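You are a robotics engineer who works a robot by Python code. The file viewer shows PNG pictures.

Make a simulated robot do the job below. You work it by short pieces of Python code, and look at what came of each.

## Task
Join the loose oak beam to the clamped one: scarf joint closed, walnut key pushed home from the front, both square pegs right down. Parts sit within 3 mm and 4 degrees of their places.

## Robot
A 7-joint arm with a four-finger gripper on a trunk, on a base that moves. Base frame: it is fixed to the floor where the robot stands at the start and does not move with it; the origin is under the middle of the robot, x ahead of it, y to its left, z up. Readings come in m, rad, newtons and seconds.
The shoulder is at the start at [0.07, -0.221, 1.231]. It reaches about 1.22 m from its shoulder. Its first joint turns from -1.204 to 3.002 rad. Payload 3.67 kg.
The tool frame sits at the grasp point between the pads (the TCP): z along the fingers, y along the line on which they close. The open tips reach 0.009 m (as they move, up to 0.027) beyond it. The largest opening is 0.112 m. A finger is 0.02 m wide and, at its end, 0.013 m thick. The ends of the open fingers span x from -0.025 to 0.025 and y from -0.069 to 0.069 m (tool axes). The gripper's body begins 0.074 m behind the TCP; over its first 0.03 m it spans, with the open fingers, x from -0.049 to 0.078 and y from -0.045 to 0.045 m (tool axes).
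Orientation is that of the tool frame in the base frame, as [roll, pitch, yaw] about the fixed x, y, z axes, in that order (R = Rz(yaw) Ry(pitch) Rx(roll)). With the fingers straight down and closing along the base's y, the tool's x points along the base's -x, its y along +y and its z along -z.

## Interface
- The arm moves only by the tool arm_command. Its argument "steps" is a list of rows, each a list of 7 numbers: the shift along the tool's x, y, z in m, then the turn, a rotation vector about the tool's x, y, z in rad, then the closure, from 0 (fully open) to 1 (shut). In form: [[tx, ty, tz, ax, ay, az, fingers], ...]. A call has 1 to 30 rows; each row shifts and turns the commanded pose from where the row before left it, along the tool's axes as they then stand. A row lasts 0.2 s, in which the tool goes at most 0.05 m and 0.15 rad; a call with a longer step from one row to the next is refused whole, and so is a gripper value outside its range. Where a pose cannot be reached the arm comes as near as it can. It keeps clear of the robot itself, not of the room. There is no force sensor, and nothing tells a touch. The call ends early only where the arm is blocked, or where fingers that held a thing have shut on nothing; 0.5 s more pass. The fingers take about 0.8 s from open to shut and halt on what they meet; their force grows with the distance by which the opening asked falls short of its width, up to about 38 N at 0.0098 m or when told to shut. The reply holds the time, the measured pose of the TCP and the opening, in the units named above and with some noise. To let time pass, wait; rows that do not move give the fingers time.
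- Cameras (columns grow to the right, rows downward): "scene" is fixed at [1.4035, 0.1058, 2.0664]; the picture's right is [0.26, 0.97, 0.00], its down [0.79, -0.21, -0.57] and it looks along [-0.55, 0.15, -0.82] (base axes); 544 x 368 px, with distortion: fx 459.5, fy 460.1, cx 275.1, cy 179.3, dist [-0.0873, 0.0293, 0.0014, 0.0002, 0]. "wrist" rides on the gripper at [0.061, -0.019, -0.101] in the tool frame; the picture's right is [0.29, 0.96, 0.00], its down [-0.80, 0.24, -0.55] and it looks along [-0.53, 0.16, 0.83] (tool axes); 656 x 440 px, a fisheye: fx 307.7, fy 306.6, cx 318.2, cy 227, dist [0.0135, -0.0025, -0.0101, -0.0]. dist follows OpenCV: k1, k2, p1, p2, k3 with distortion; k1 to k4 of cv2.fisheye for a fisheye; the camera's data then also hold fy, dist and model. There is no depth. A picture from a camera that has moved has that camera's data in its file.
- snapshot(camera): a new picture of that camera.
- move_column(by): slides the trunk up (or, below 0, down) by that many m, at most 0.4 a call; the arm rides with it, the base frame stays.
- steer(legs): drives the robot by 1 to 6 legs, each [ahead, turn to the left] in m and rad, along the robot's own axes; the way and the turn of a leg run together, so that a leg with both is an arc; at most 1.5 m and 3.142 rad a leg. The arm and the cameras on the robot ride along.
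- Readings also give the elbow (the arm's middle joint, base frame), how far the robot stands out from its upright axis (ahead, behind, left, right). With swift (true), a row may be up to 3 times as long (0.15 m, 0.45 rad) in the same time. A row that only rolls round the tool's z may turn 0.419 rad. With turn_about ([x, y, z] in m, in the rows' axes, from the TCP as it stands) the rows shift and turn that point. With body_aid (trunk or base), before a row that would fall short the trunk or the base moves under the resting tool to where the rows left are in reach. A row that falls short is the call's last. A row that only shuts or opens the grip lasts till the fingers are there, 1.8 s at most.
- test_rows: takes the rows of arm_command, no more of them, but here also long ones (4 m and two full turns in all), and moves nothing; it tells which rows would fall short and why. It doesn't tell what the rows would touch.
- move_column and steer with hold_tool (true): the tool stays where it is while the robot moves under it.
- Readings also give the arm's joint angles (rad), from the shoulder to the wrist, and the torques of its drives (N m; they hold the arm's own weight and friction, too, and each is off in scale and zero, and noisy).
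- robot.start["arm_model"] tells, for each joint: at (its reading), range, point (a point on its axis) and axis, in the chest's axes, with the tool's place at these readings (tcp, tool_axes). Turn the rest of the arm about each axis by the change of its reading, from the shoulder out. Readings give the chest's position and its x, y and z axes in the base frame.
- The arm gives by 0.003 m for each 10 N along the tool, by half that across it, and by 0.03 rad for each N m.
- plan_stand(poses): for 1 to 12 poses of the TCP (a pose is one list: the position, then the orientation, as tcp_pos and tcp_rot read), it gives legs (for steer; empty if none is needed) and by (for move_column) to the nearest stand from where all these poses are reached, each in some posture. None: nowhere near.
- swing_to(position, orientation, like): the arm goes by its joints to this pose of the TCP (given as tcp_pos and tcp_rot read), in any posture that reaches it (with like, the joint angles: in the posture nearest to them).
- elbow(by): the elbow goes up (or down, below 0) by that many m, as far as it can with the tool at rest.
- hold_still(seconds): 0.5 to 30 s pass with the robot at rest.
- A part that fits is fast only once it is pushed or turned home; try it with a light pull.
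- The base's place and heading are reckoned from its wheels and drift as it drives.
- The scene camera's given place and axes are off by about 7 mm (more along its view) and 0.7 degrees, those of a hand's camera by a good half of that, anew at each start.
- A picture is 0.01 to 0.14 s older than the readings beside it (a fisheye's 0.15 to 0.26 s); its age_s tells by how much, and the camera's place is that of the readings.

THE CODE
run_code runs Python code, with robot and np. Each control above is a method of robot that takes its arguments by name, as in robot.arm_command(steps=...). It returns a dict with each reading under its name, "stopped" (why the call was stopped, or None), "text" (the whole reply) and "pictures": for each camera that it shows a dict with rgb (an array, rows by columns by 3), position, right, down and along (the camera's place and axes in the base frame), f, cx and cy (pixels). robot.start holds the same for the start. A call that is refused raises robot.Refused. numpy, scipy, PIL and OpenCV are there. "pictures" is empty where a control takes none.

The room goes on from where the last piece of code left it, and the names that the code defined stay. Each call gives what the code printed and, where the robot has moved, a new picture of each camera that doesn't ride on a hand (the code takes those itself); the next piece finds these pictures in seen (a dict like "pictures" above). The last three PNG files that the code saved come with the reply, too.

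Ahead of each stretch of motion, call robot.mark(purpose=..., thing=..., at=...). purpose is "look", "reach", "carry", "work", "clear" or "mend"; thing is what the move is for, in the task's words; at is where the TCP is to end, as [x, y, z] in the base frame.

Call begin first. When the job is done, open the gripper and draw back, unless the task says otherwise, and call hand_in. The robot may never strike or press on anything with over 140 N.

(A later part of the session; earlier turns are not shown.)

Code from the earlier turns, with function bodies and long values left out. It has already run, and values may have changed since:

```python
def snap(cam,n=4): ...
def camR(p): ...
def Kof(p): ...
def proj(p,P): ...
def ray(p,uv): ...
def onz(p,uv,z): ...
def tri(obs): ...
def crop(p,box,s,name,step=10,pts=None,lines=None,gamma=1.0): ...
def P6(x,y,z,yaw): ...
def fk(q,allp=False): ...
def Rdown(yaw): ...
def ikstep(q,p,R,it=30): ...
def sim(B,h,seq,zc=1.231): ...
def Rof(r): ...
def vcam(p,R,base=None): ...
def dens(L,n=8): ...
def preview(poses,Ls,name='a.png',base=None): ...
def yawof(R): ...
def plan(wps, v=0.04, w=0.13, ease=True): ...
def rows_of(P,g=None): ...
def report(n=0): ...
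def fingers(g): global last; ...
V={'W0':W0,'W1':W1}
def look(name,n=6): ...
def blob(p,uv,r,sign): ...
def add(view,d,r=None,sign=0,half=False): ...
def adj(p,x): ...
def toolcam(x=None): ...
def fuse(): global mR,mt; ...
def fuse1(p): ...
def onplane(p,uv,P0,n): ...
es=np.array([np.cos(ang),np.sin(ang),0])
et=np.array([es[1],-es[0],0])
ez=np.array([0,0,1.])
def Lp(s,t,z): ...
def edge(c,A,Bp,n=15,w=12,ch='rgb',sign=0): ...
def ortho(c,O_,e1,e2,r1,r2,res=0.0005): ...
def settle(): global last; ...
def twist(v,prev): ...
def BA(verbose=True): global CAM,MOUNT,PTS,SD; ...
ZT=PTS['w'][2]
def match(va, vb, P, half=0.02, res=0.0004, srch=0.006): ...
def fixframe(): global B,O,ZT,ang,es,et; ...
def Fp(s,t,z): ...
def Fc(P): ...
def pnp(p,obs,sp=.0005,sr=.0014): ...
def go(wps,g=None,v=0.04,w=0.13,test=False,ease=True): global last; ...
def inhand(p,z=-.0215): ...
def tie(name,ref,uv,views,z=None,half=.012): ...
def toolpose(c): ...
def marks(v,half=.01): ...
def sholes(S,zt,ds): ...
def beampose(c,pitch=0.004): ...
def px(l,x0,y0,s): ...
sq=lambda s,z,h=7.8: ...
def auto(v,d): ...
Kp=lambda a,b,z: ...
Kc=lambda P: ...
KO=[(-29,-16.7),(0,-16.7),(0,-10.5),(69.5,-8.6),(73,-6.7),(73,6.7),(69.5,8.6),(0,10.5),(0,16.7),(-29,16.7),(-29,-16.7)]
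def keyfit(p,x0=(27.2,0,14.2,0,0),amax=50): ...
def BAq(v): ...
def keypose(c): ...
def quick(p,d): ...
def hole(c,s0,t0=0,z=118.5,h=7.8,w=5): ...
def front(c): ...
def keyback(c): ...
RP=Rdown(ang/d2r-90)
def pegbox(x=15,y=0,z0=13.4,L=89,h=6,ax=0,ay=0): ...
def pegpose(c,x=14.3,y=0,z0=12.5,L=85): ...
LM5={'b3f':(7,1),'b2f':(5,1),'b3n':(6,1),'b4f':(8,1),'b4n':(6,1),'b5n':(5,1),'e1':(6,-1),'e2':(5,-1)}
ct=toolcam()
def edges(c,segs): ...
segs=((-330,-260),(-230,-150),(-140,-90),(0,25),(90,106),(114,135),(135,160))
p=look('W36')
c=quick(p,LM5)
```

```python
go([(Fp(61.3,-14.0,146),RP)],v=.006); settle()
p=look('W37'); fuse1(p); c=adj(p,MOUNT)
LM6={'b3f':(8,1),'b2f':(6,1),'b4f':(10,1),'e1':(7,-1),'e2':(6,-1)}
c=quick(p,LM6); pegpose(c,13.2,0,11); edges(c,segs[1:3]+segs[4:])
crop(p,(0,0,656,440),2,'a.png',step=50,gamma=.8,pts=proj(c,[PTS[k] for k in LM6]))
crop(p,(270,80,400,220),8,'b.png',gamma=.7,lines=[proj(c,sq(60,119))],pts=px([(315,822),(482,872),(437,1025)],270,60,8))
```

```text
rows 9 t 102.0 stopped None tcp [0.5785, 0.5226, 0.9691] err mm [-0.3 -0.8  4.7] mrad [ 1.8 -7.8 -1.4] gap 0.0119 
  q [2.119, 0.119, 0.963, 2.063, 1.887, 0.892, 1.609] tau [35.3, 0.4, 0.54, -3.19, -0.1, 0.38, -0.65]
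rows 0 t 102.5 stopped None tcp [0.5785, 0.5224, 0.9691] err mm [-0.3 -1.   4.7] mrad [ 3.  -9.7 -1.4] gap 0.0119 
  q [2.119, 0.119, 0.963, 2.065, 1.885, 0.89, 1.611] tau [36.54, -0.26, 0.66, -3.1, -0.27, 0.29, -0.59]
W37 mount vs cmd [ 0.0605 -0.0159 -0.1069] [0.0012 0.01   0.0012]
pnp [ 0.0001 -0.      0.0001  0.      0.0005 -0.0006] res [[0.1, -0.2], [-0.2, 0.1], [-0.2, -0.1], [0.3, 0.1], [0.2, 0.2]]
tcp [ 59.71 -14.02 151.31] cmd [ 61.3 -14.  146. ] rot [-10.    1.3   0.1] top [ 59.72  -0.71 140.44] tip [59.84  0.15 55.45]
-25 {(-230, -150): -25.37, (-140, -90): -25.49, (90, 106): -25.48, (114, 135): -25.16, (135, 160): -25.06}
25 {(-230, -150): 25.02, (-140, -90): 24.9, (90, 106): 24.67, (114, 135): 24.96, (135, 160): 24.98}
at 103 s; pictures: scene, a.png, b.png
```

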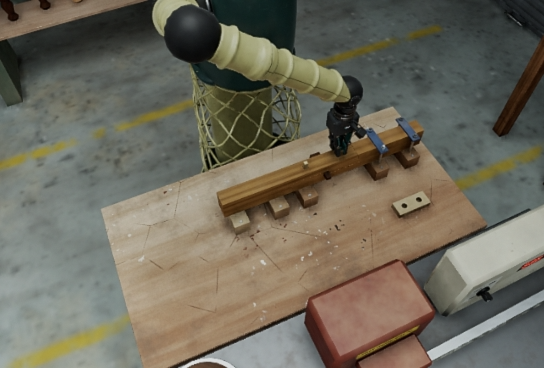

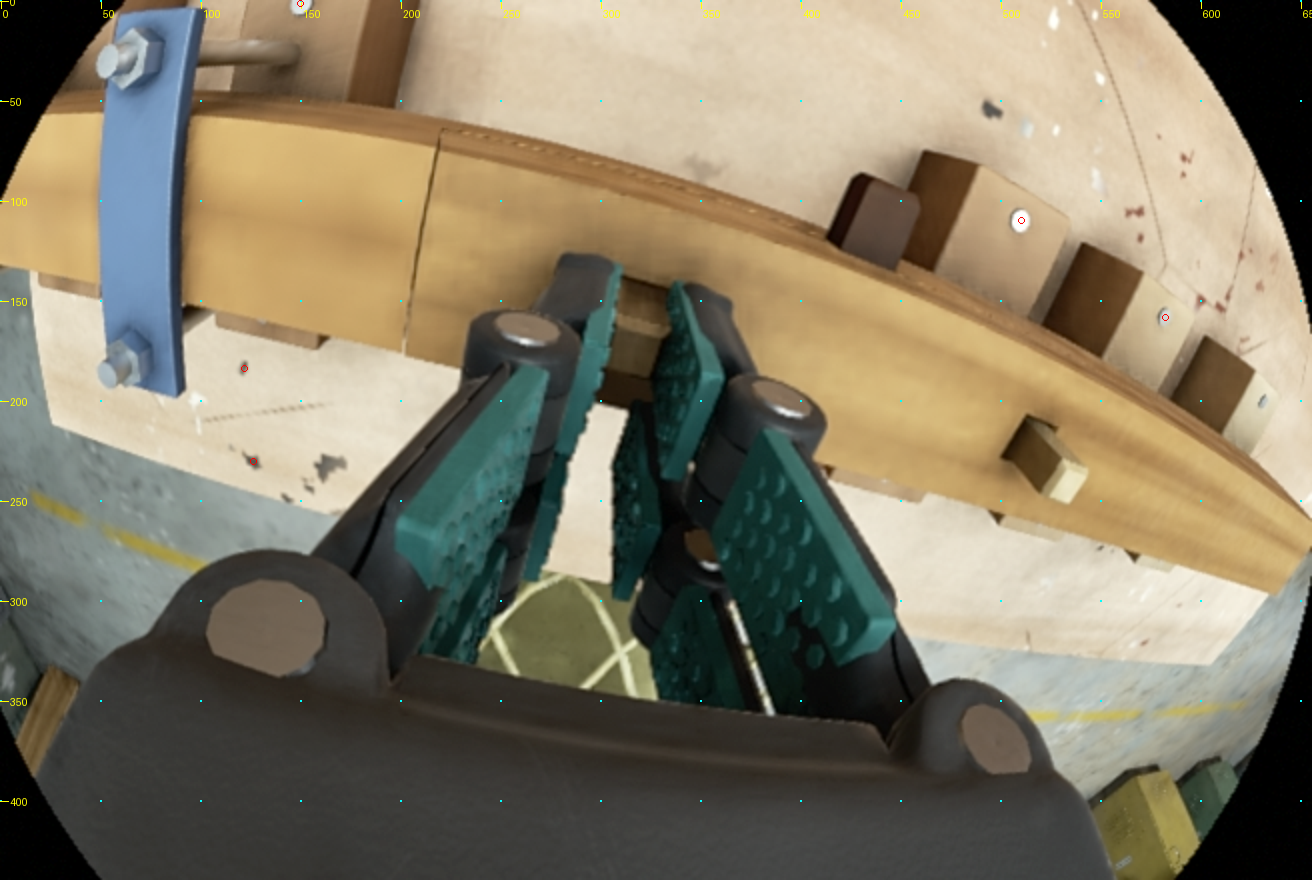

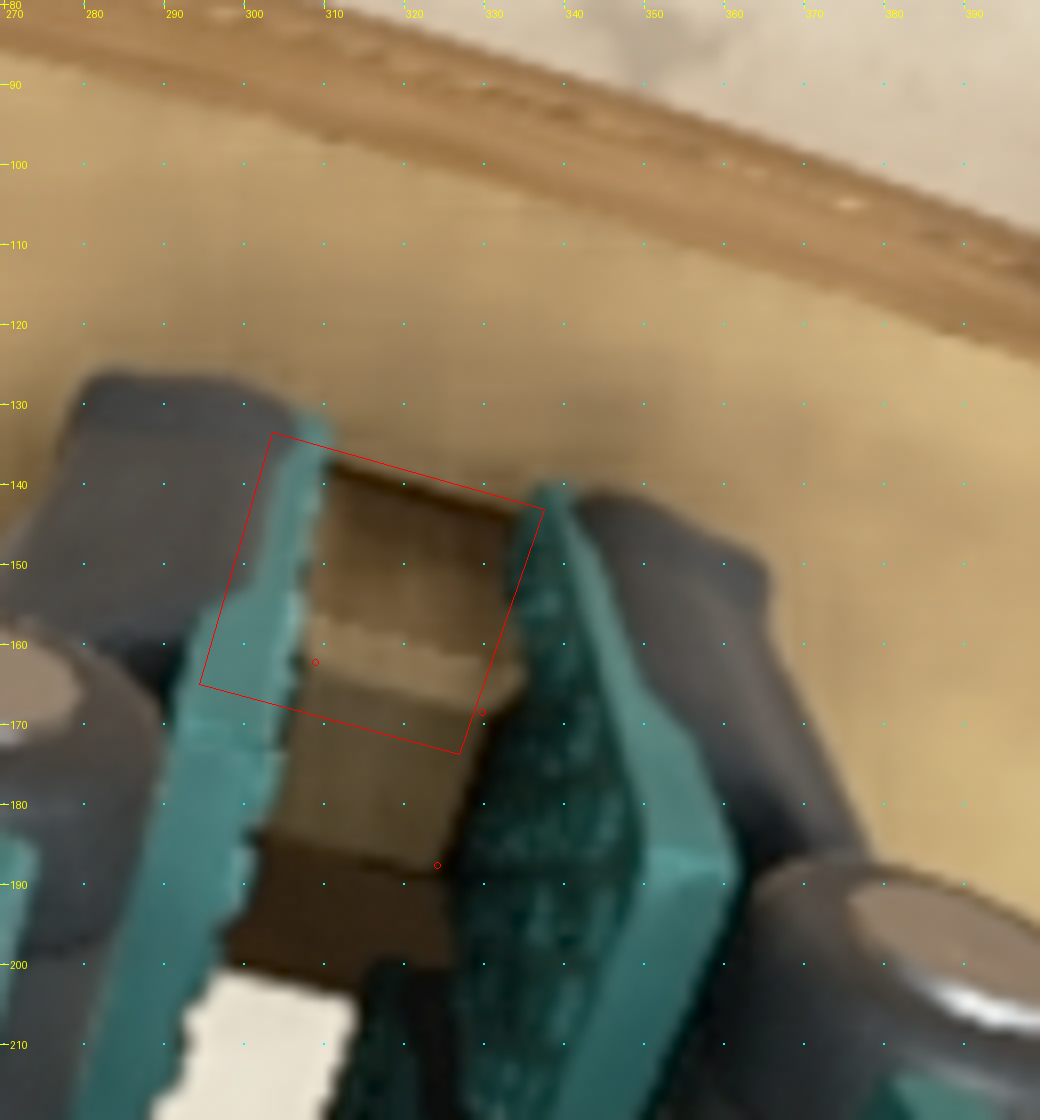

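```python
end=Fp(45,-70,275)
robot.mark(purpose='clear',thing='second square peg',at=end.tolist())
go([(Fp(61.3,-14.0,152),RP)],v=.016)
fingers(0.5)
go([(Fp(61,-15,190),RP),(end,RP)],g=0.0,v=.032); settle()
p=look('W38',10); fuse1(p); c=adj(p,MOUNT)
crop(p,(0,0,656,440),2,'a.png',step=50,gamma=.8,pts=proj(c,[PTS[k] for k in PTS if k[0] in 'be']))
S13=snap('scene',30)
tops=[sq(s,140,4.5) for s in(-60,60)]
crop(S13,(210,110,440,240),6,'b.png',gamma=.8)
crop(S13,(290,135,370,195),14,'c.png',gamma=.8,lines=[proj(CAM['S0'],[Fp(b,a-25,91.5) for a,b in KO])]+[proj(CAM['S0'],t) for t in tops])
```

```text
rows 1 t 103.1 stopped None tcp [0.5789, 0.5223, 0.9693] err mm [ 0.1 -1.1 -1.1] mrad [ 2.3 -4.7  0.6] gap 0.0119 
  q [2.119, 0.122, 0.967, 2.065, 1.892, 0.894, 1.604] tau [44.47, 2.56, 5.6, -4.31, 0.03, 0.98, -0.61]
rows 1 t 103.8 stopped None tcp [0.5787, 0.521, 0.9693] err mm [-0.1 -2.4 -1.1] mrad [-4.1 -3.6  1.6] gap 0.056 
  q [2.117, 0.119, 0.963, 2.061, 1.892, 0.895, 1.602] tau [46.68, 2.99, 7.6, -5.25, -0.22, 0.19, -0.6]
rows 7 t 105.6 stopped None tcp [0.5268, 0.4966, 1.0918] err mm [ 1.  -2.4 -1.6] mrad [-3.9 -4.6  1.6] gap 0.1121 
  q [2.285, 0.227, 1.108, 2.182, 2.063, 1.011, 1.588] tau [39.91, 2.61, 7.57, -7.64, -0.17, 0.16, -0.63]
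rows 0 t 106.1 stopped None tcp [0.5263, 0.4966, 1.0915] err mm [ 0.5 -2.4 -1.9] mrad [-4.1 -3.6  1.6] gap 0.1121 
  q [2.283, 0.227, 1.108, 2.182, 2.065, 1.011, 1.588] tau [41.09, 2.06, 7.52, -7.1, -0.18, 0.19, -0.66]
W38 mount vs cmd [ 0.0602 -0.0155 -0.0989] [-0.0033  0.0032 -0.0002]
at 106 s; pictures: scene, a.png, b.png, c.png
```

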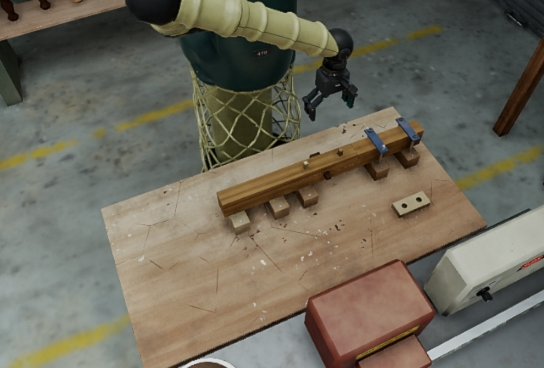

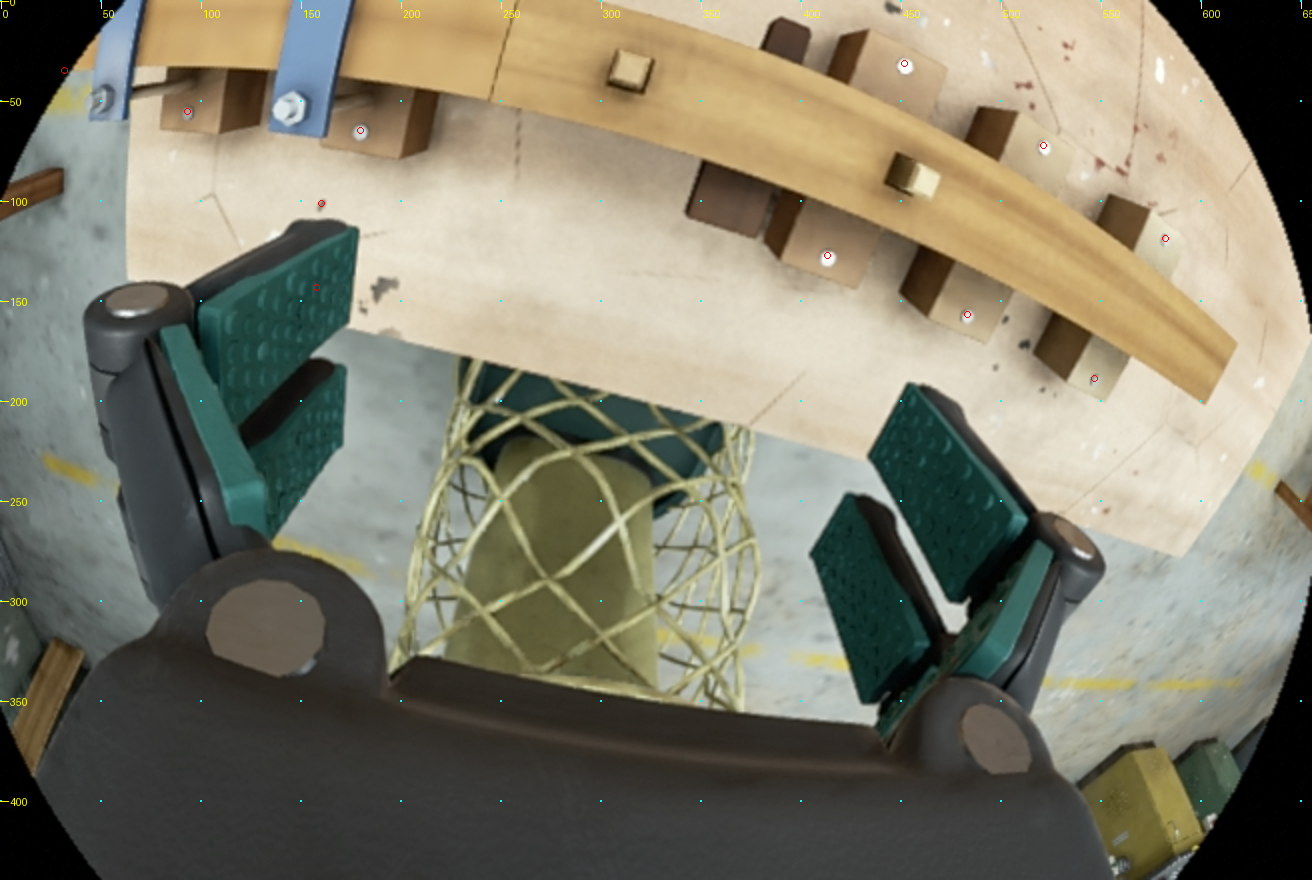

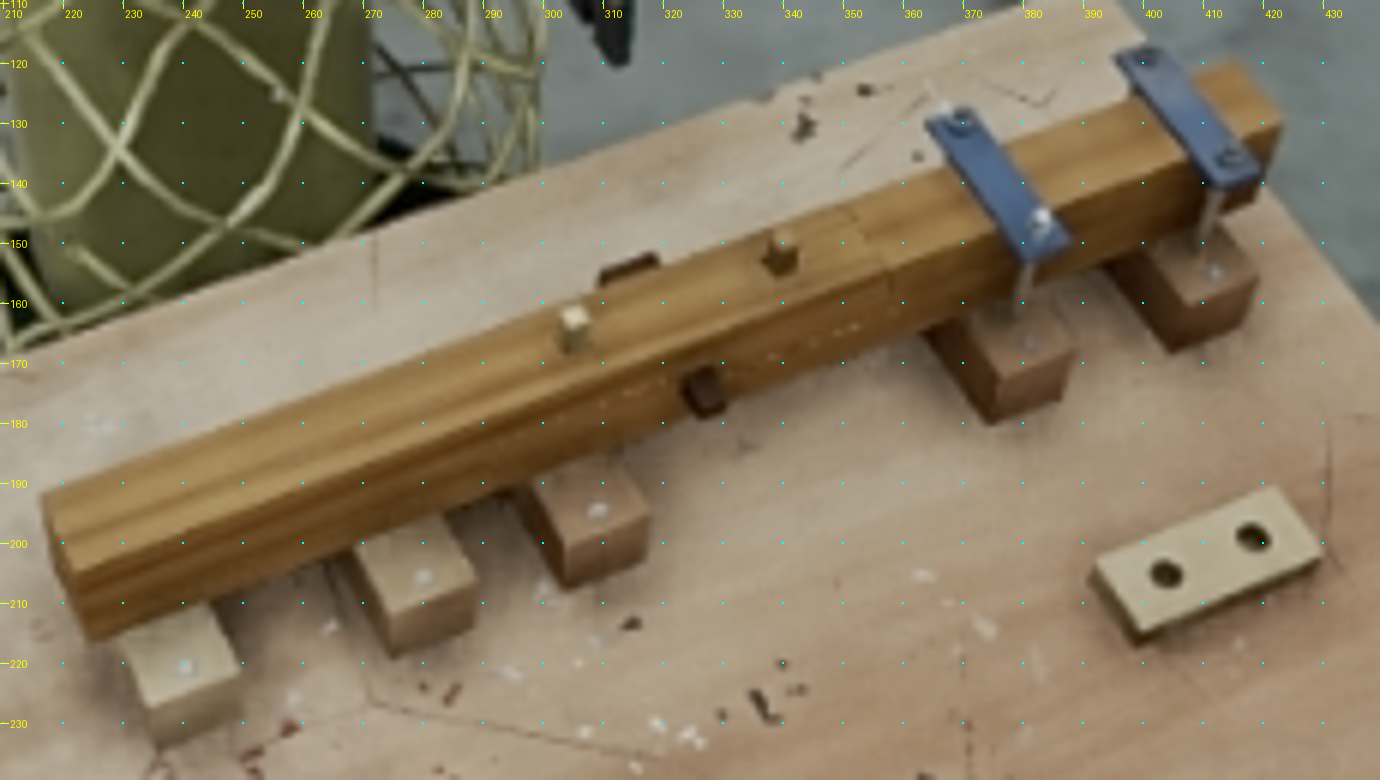

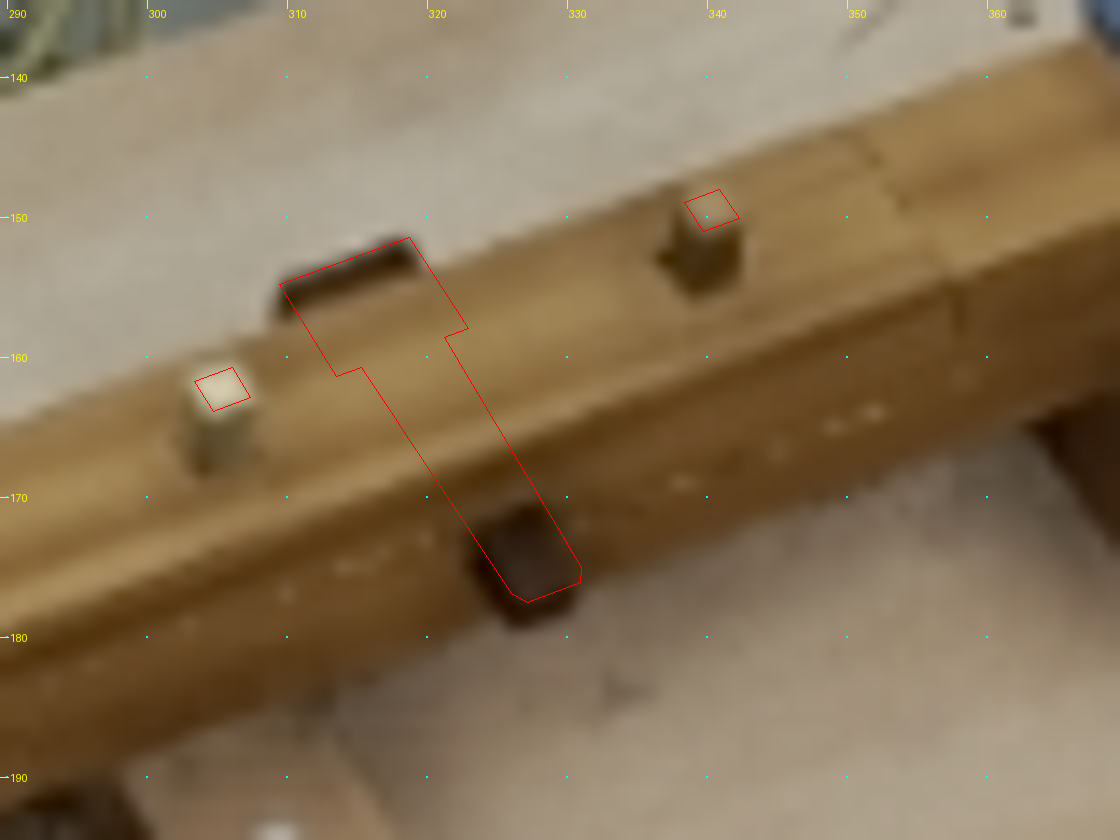

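```python
c=quick(p,{'b3f':(7,1),'b2f':(5,1),'b3n':(7,1),'b2n':(5,1),'b4n':(6,1),'e2':(4,-1),'d3':(4,-1),'w':(9,1)})
e=edge(c,Fp(-12,-54.8,92),Fp(12,-54.8,92),n=10,w=4,ch='y'); print('key back t (home = -54.5)',np.median(Fc(onz(c,e,ZT+.092))[:,1]))
for a,b in((-330,-260),(-230,-150),(-140,-90),(30,60),(90,106),(114,135)):
    e=edge(c,Fp(a,-25,119),Fp(b,-25,119),n=10,w=2.8,ch='rgb'); print((a,b),np.median(Fc(onz(c,e,ZT+.119))[:,1]).round(2))
e=edge(c,Fp(-340,-18,119),Fp(-340,18,119),n=10,w=3,ch='b'); print('butt s',np.median(Fc(onz(c,e,ZT+.119))[:,0]))
I=ortho(c,Fp(110,0,119),es,et,(-.005,.005),(-.02,.02),.0002).astype(float).mean((0,2)); bg=np.linspace(I[:8].mean(),I[-8:].mean(),len(I)); print('seam dark width mm',((1-(I/bg)**2.2).sum()*.2).round(2))
print('holder',Fc(onz(CAM['S0'],[blob(S13,(404,205),6,-1),blob(S13,(418.4,199),6,-1)],ZT+.022)))
```

```text
pnp [-0.0001 -0.0009  0.0001  0.0016 -0.0003 -0.0004] res [[-0.0, -0.2], [-0.2, -0.2], [-0.0, -0.2], [-0.1, -0.0], [0.3, -0.1], [0.1, -0.0], [-0.0, 0.1], [-0.1, 0.1]]
key back t (home = -54.5) -55.65
(-330, -260) -24.62
(-230, -150) -25.21
(-140, -90) -25.29
(30, 60) -25.41
(90, 106) -25.61
(114, 135) -25.08
butt s -342.19
seam dark width mm 0.96
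holder [[192.27 200.84  22.  ]
 [247.32 200.41  22.  ]]
at 106 s; pictures: none, as the robot has not moved
```

```python
cams={'W30':CAM['W30'],'W35':CAM['W35'],'W37':quick(V['W37'],LM6),'W38':c}
for n,cc in cams.items():
    o={}
    e=edge(cc,Fp(-4,47.5,89),Fp(4,47.5,89),n=6,w=3.5,ch='y'); o['key tip']=np.median(Fc(onz(cc,e,ZT+.089))[:,1])
    if n in('W30','W38'): e=edge(cc,Fp(0,-54.8,92),Fp(13,-54.8,92),n=8,w=4,ch='y'); o['key back']=np.median(Fc(onz(cc,e,ZT+.092))[:,1])
    e=edge(cc,Fp(-340,-18,119),Fp(-340,10,119),n=10,w=3,ch='b'); o['butt']=np.median(Fc(onz(cc,e,ZT+.119))[:,0])
    I=ortho(cc,Fp(110,0,119),es,et,(-.005,.005),(-.02,.02),.0002).astype(float).mean((0,2)); bg=np.linspace(I[:8].mean(),I[-8:].mean(),len(I)); o['seam']=(1-(I/bg)**2.2).sum()*.2
    print(n,{k:round(float(v),2) for k,v in o.items()})
crop(V['W38'],(230,0,480,135),6,'a.png',gamma=.7,step=20)
```

```text
pnp [ 0.0001 -0.      0.0001  0.      0.0005 -0.0006] res [[0.1, -0.2], [-0.2, 0.1], [-0.2, -0.1], [0.3, 0.1], [0.2, 0.2]]
W30 {'key tip': 47.81, 'key back': -54.53, 'butt': -340.98, 'seam': 0.47}
W35 {'key tip': 48.05, 'butt': -342.5, 'seam': 0.73}
W37 {'key tip': 47.44, 'butt': -340.96, 'seam': 0.85}
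W38 {'key tip': 47.4, 'key back': -55.65, 'butt': -342.19, 'seam': 0.96}
at 106 s; pictures: a.png
```

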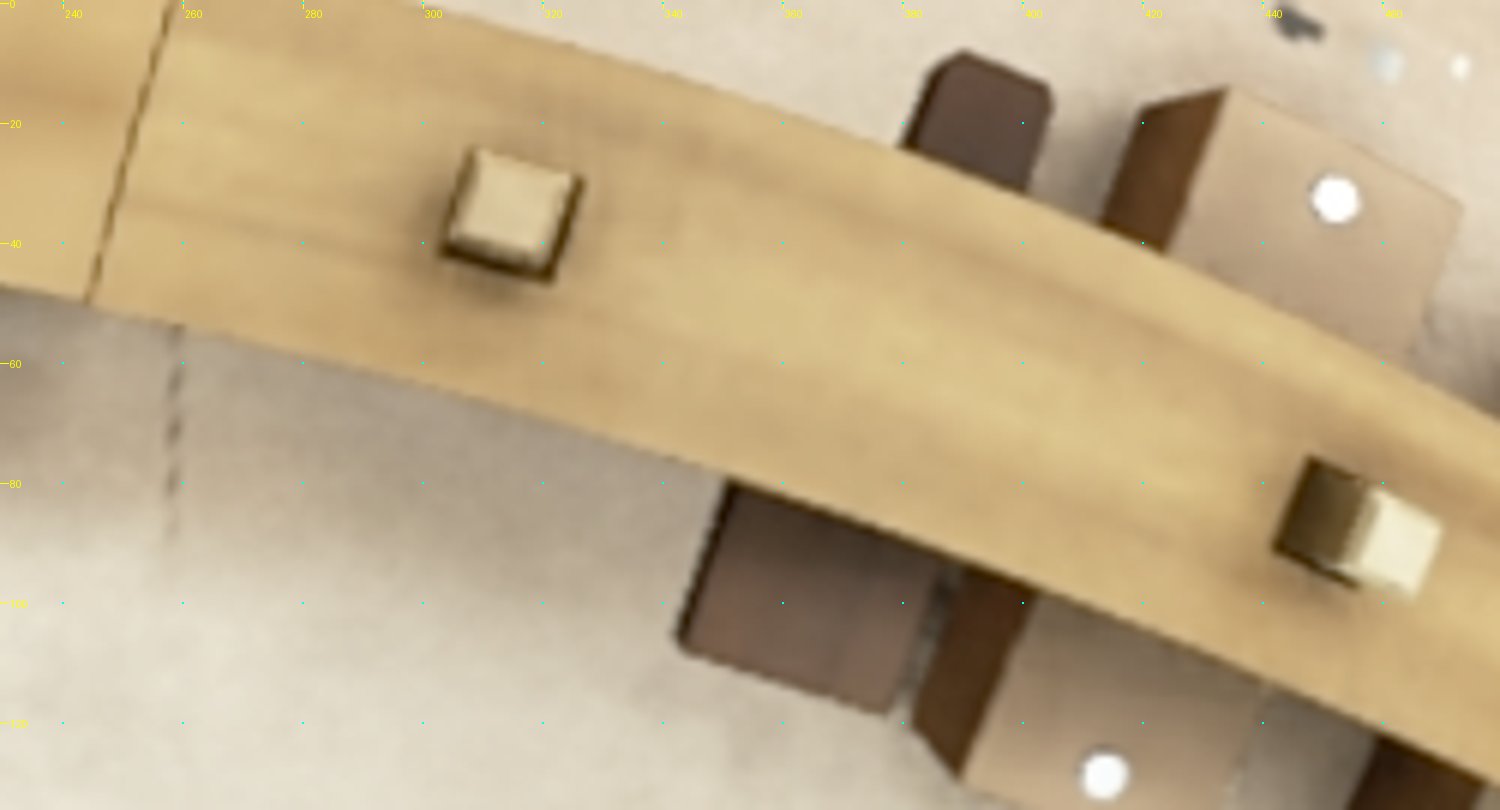

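Request:
hand_in()

```text
Handed in.
```

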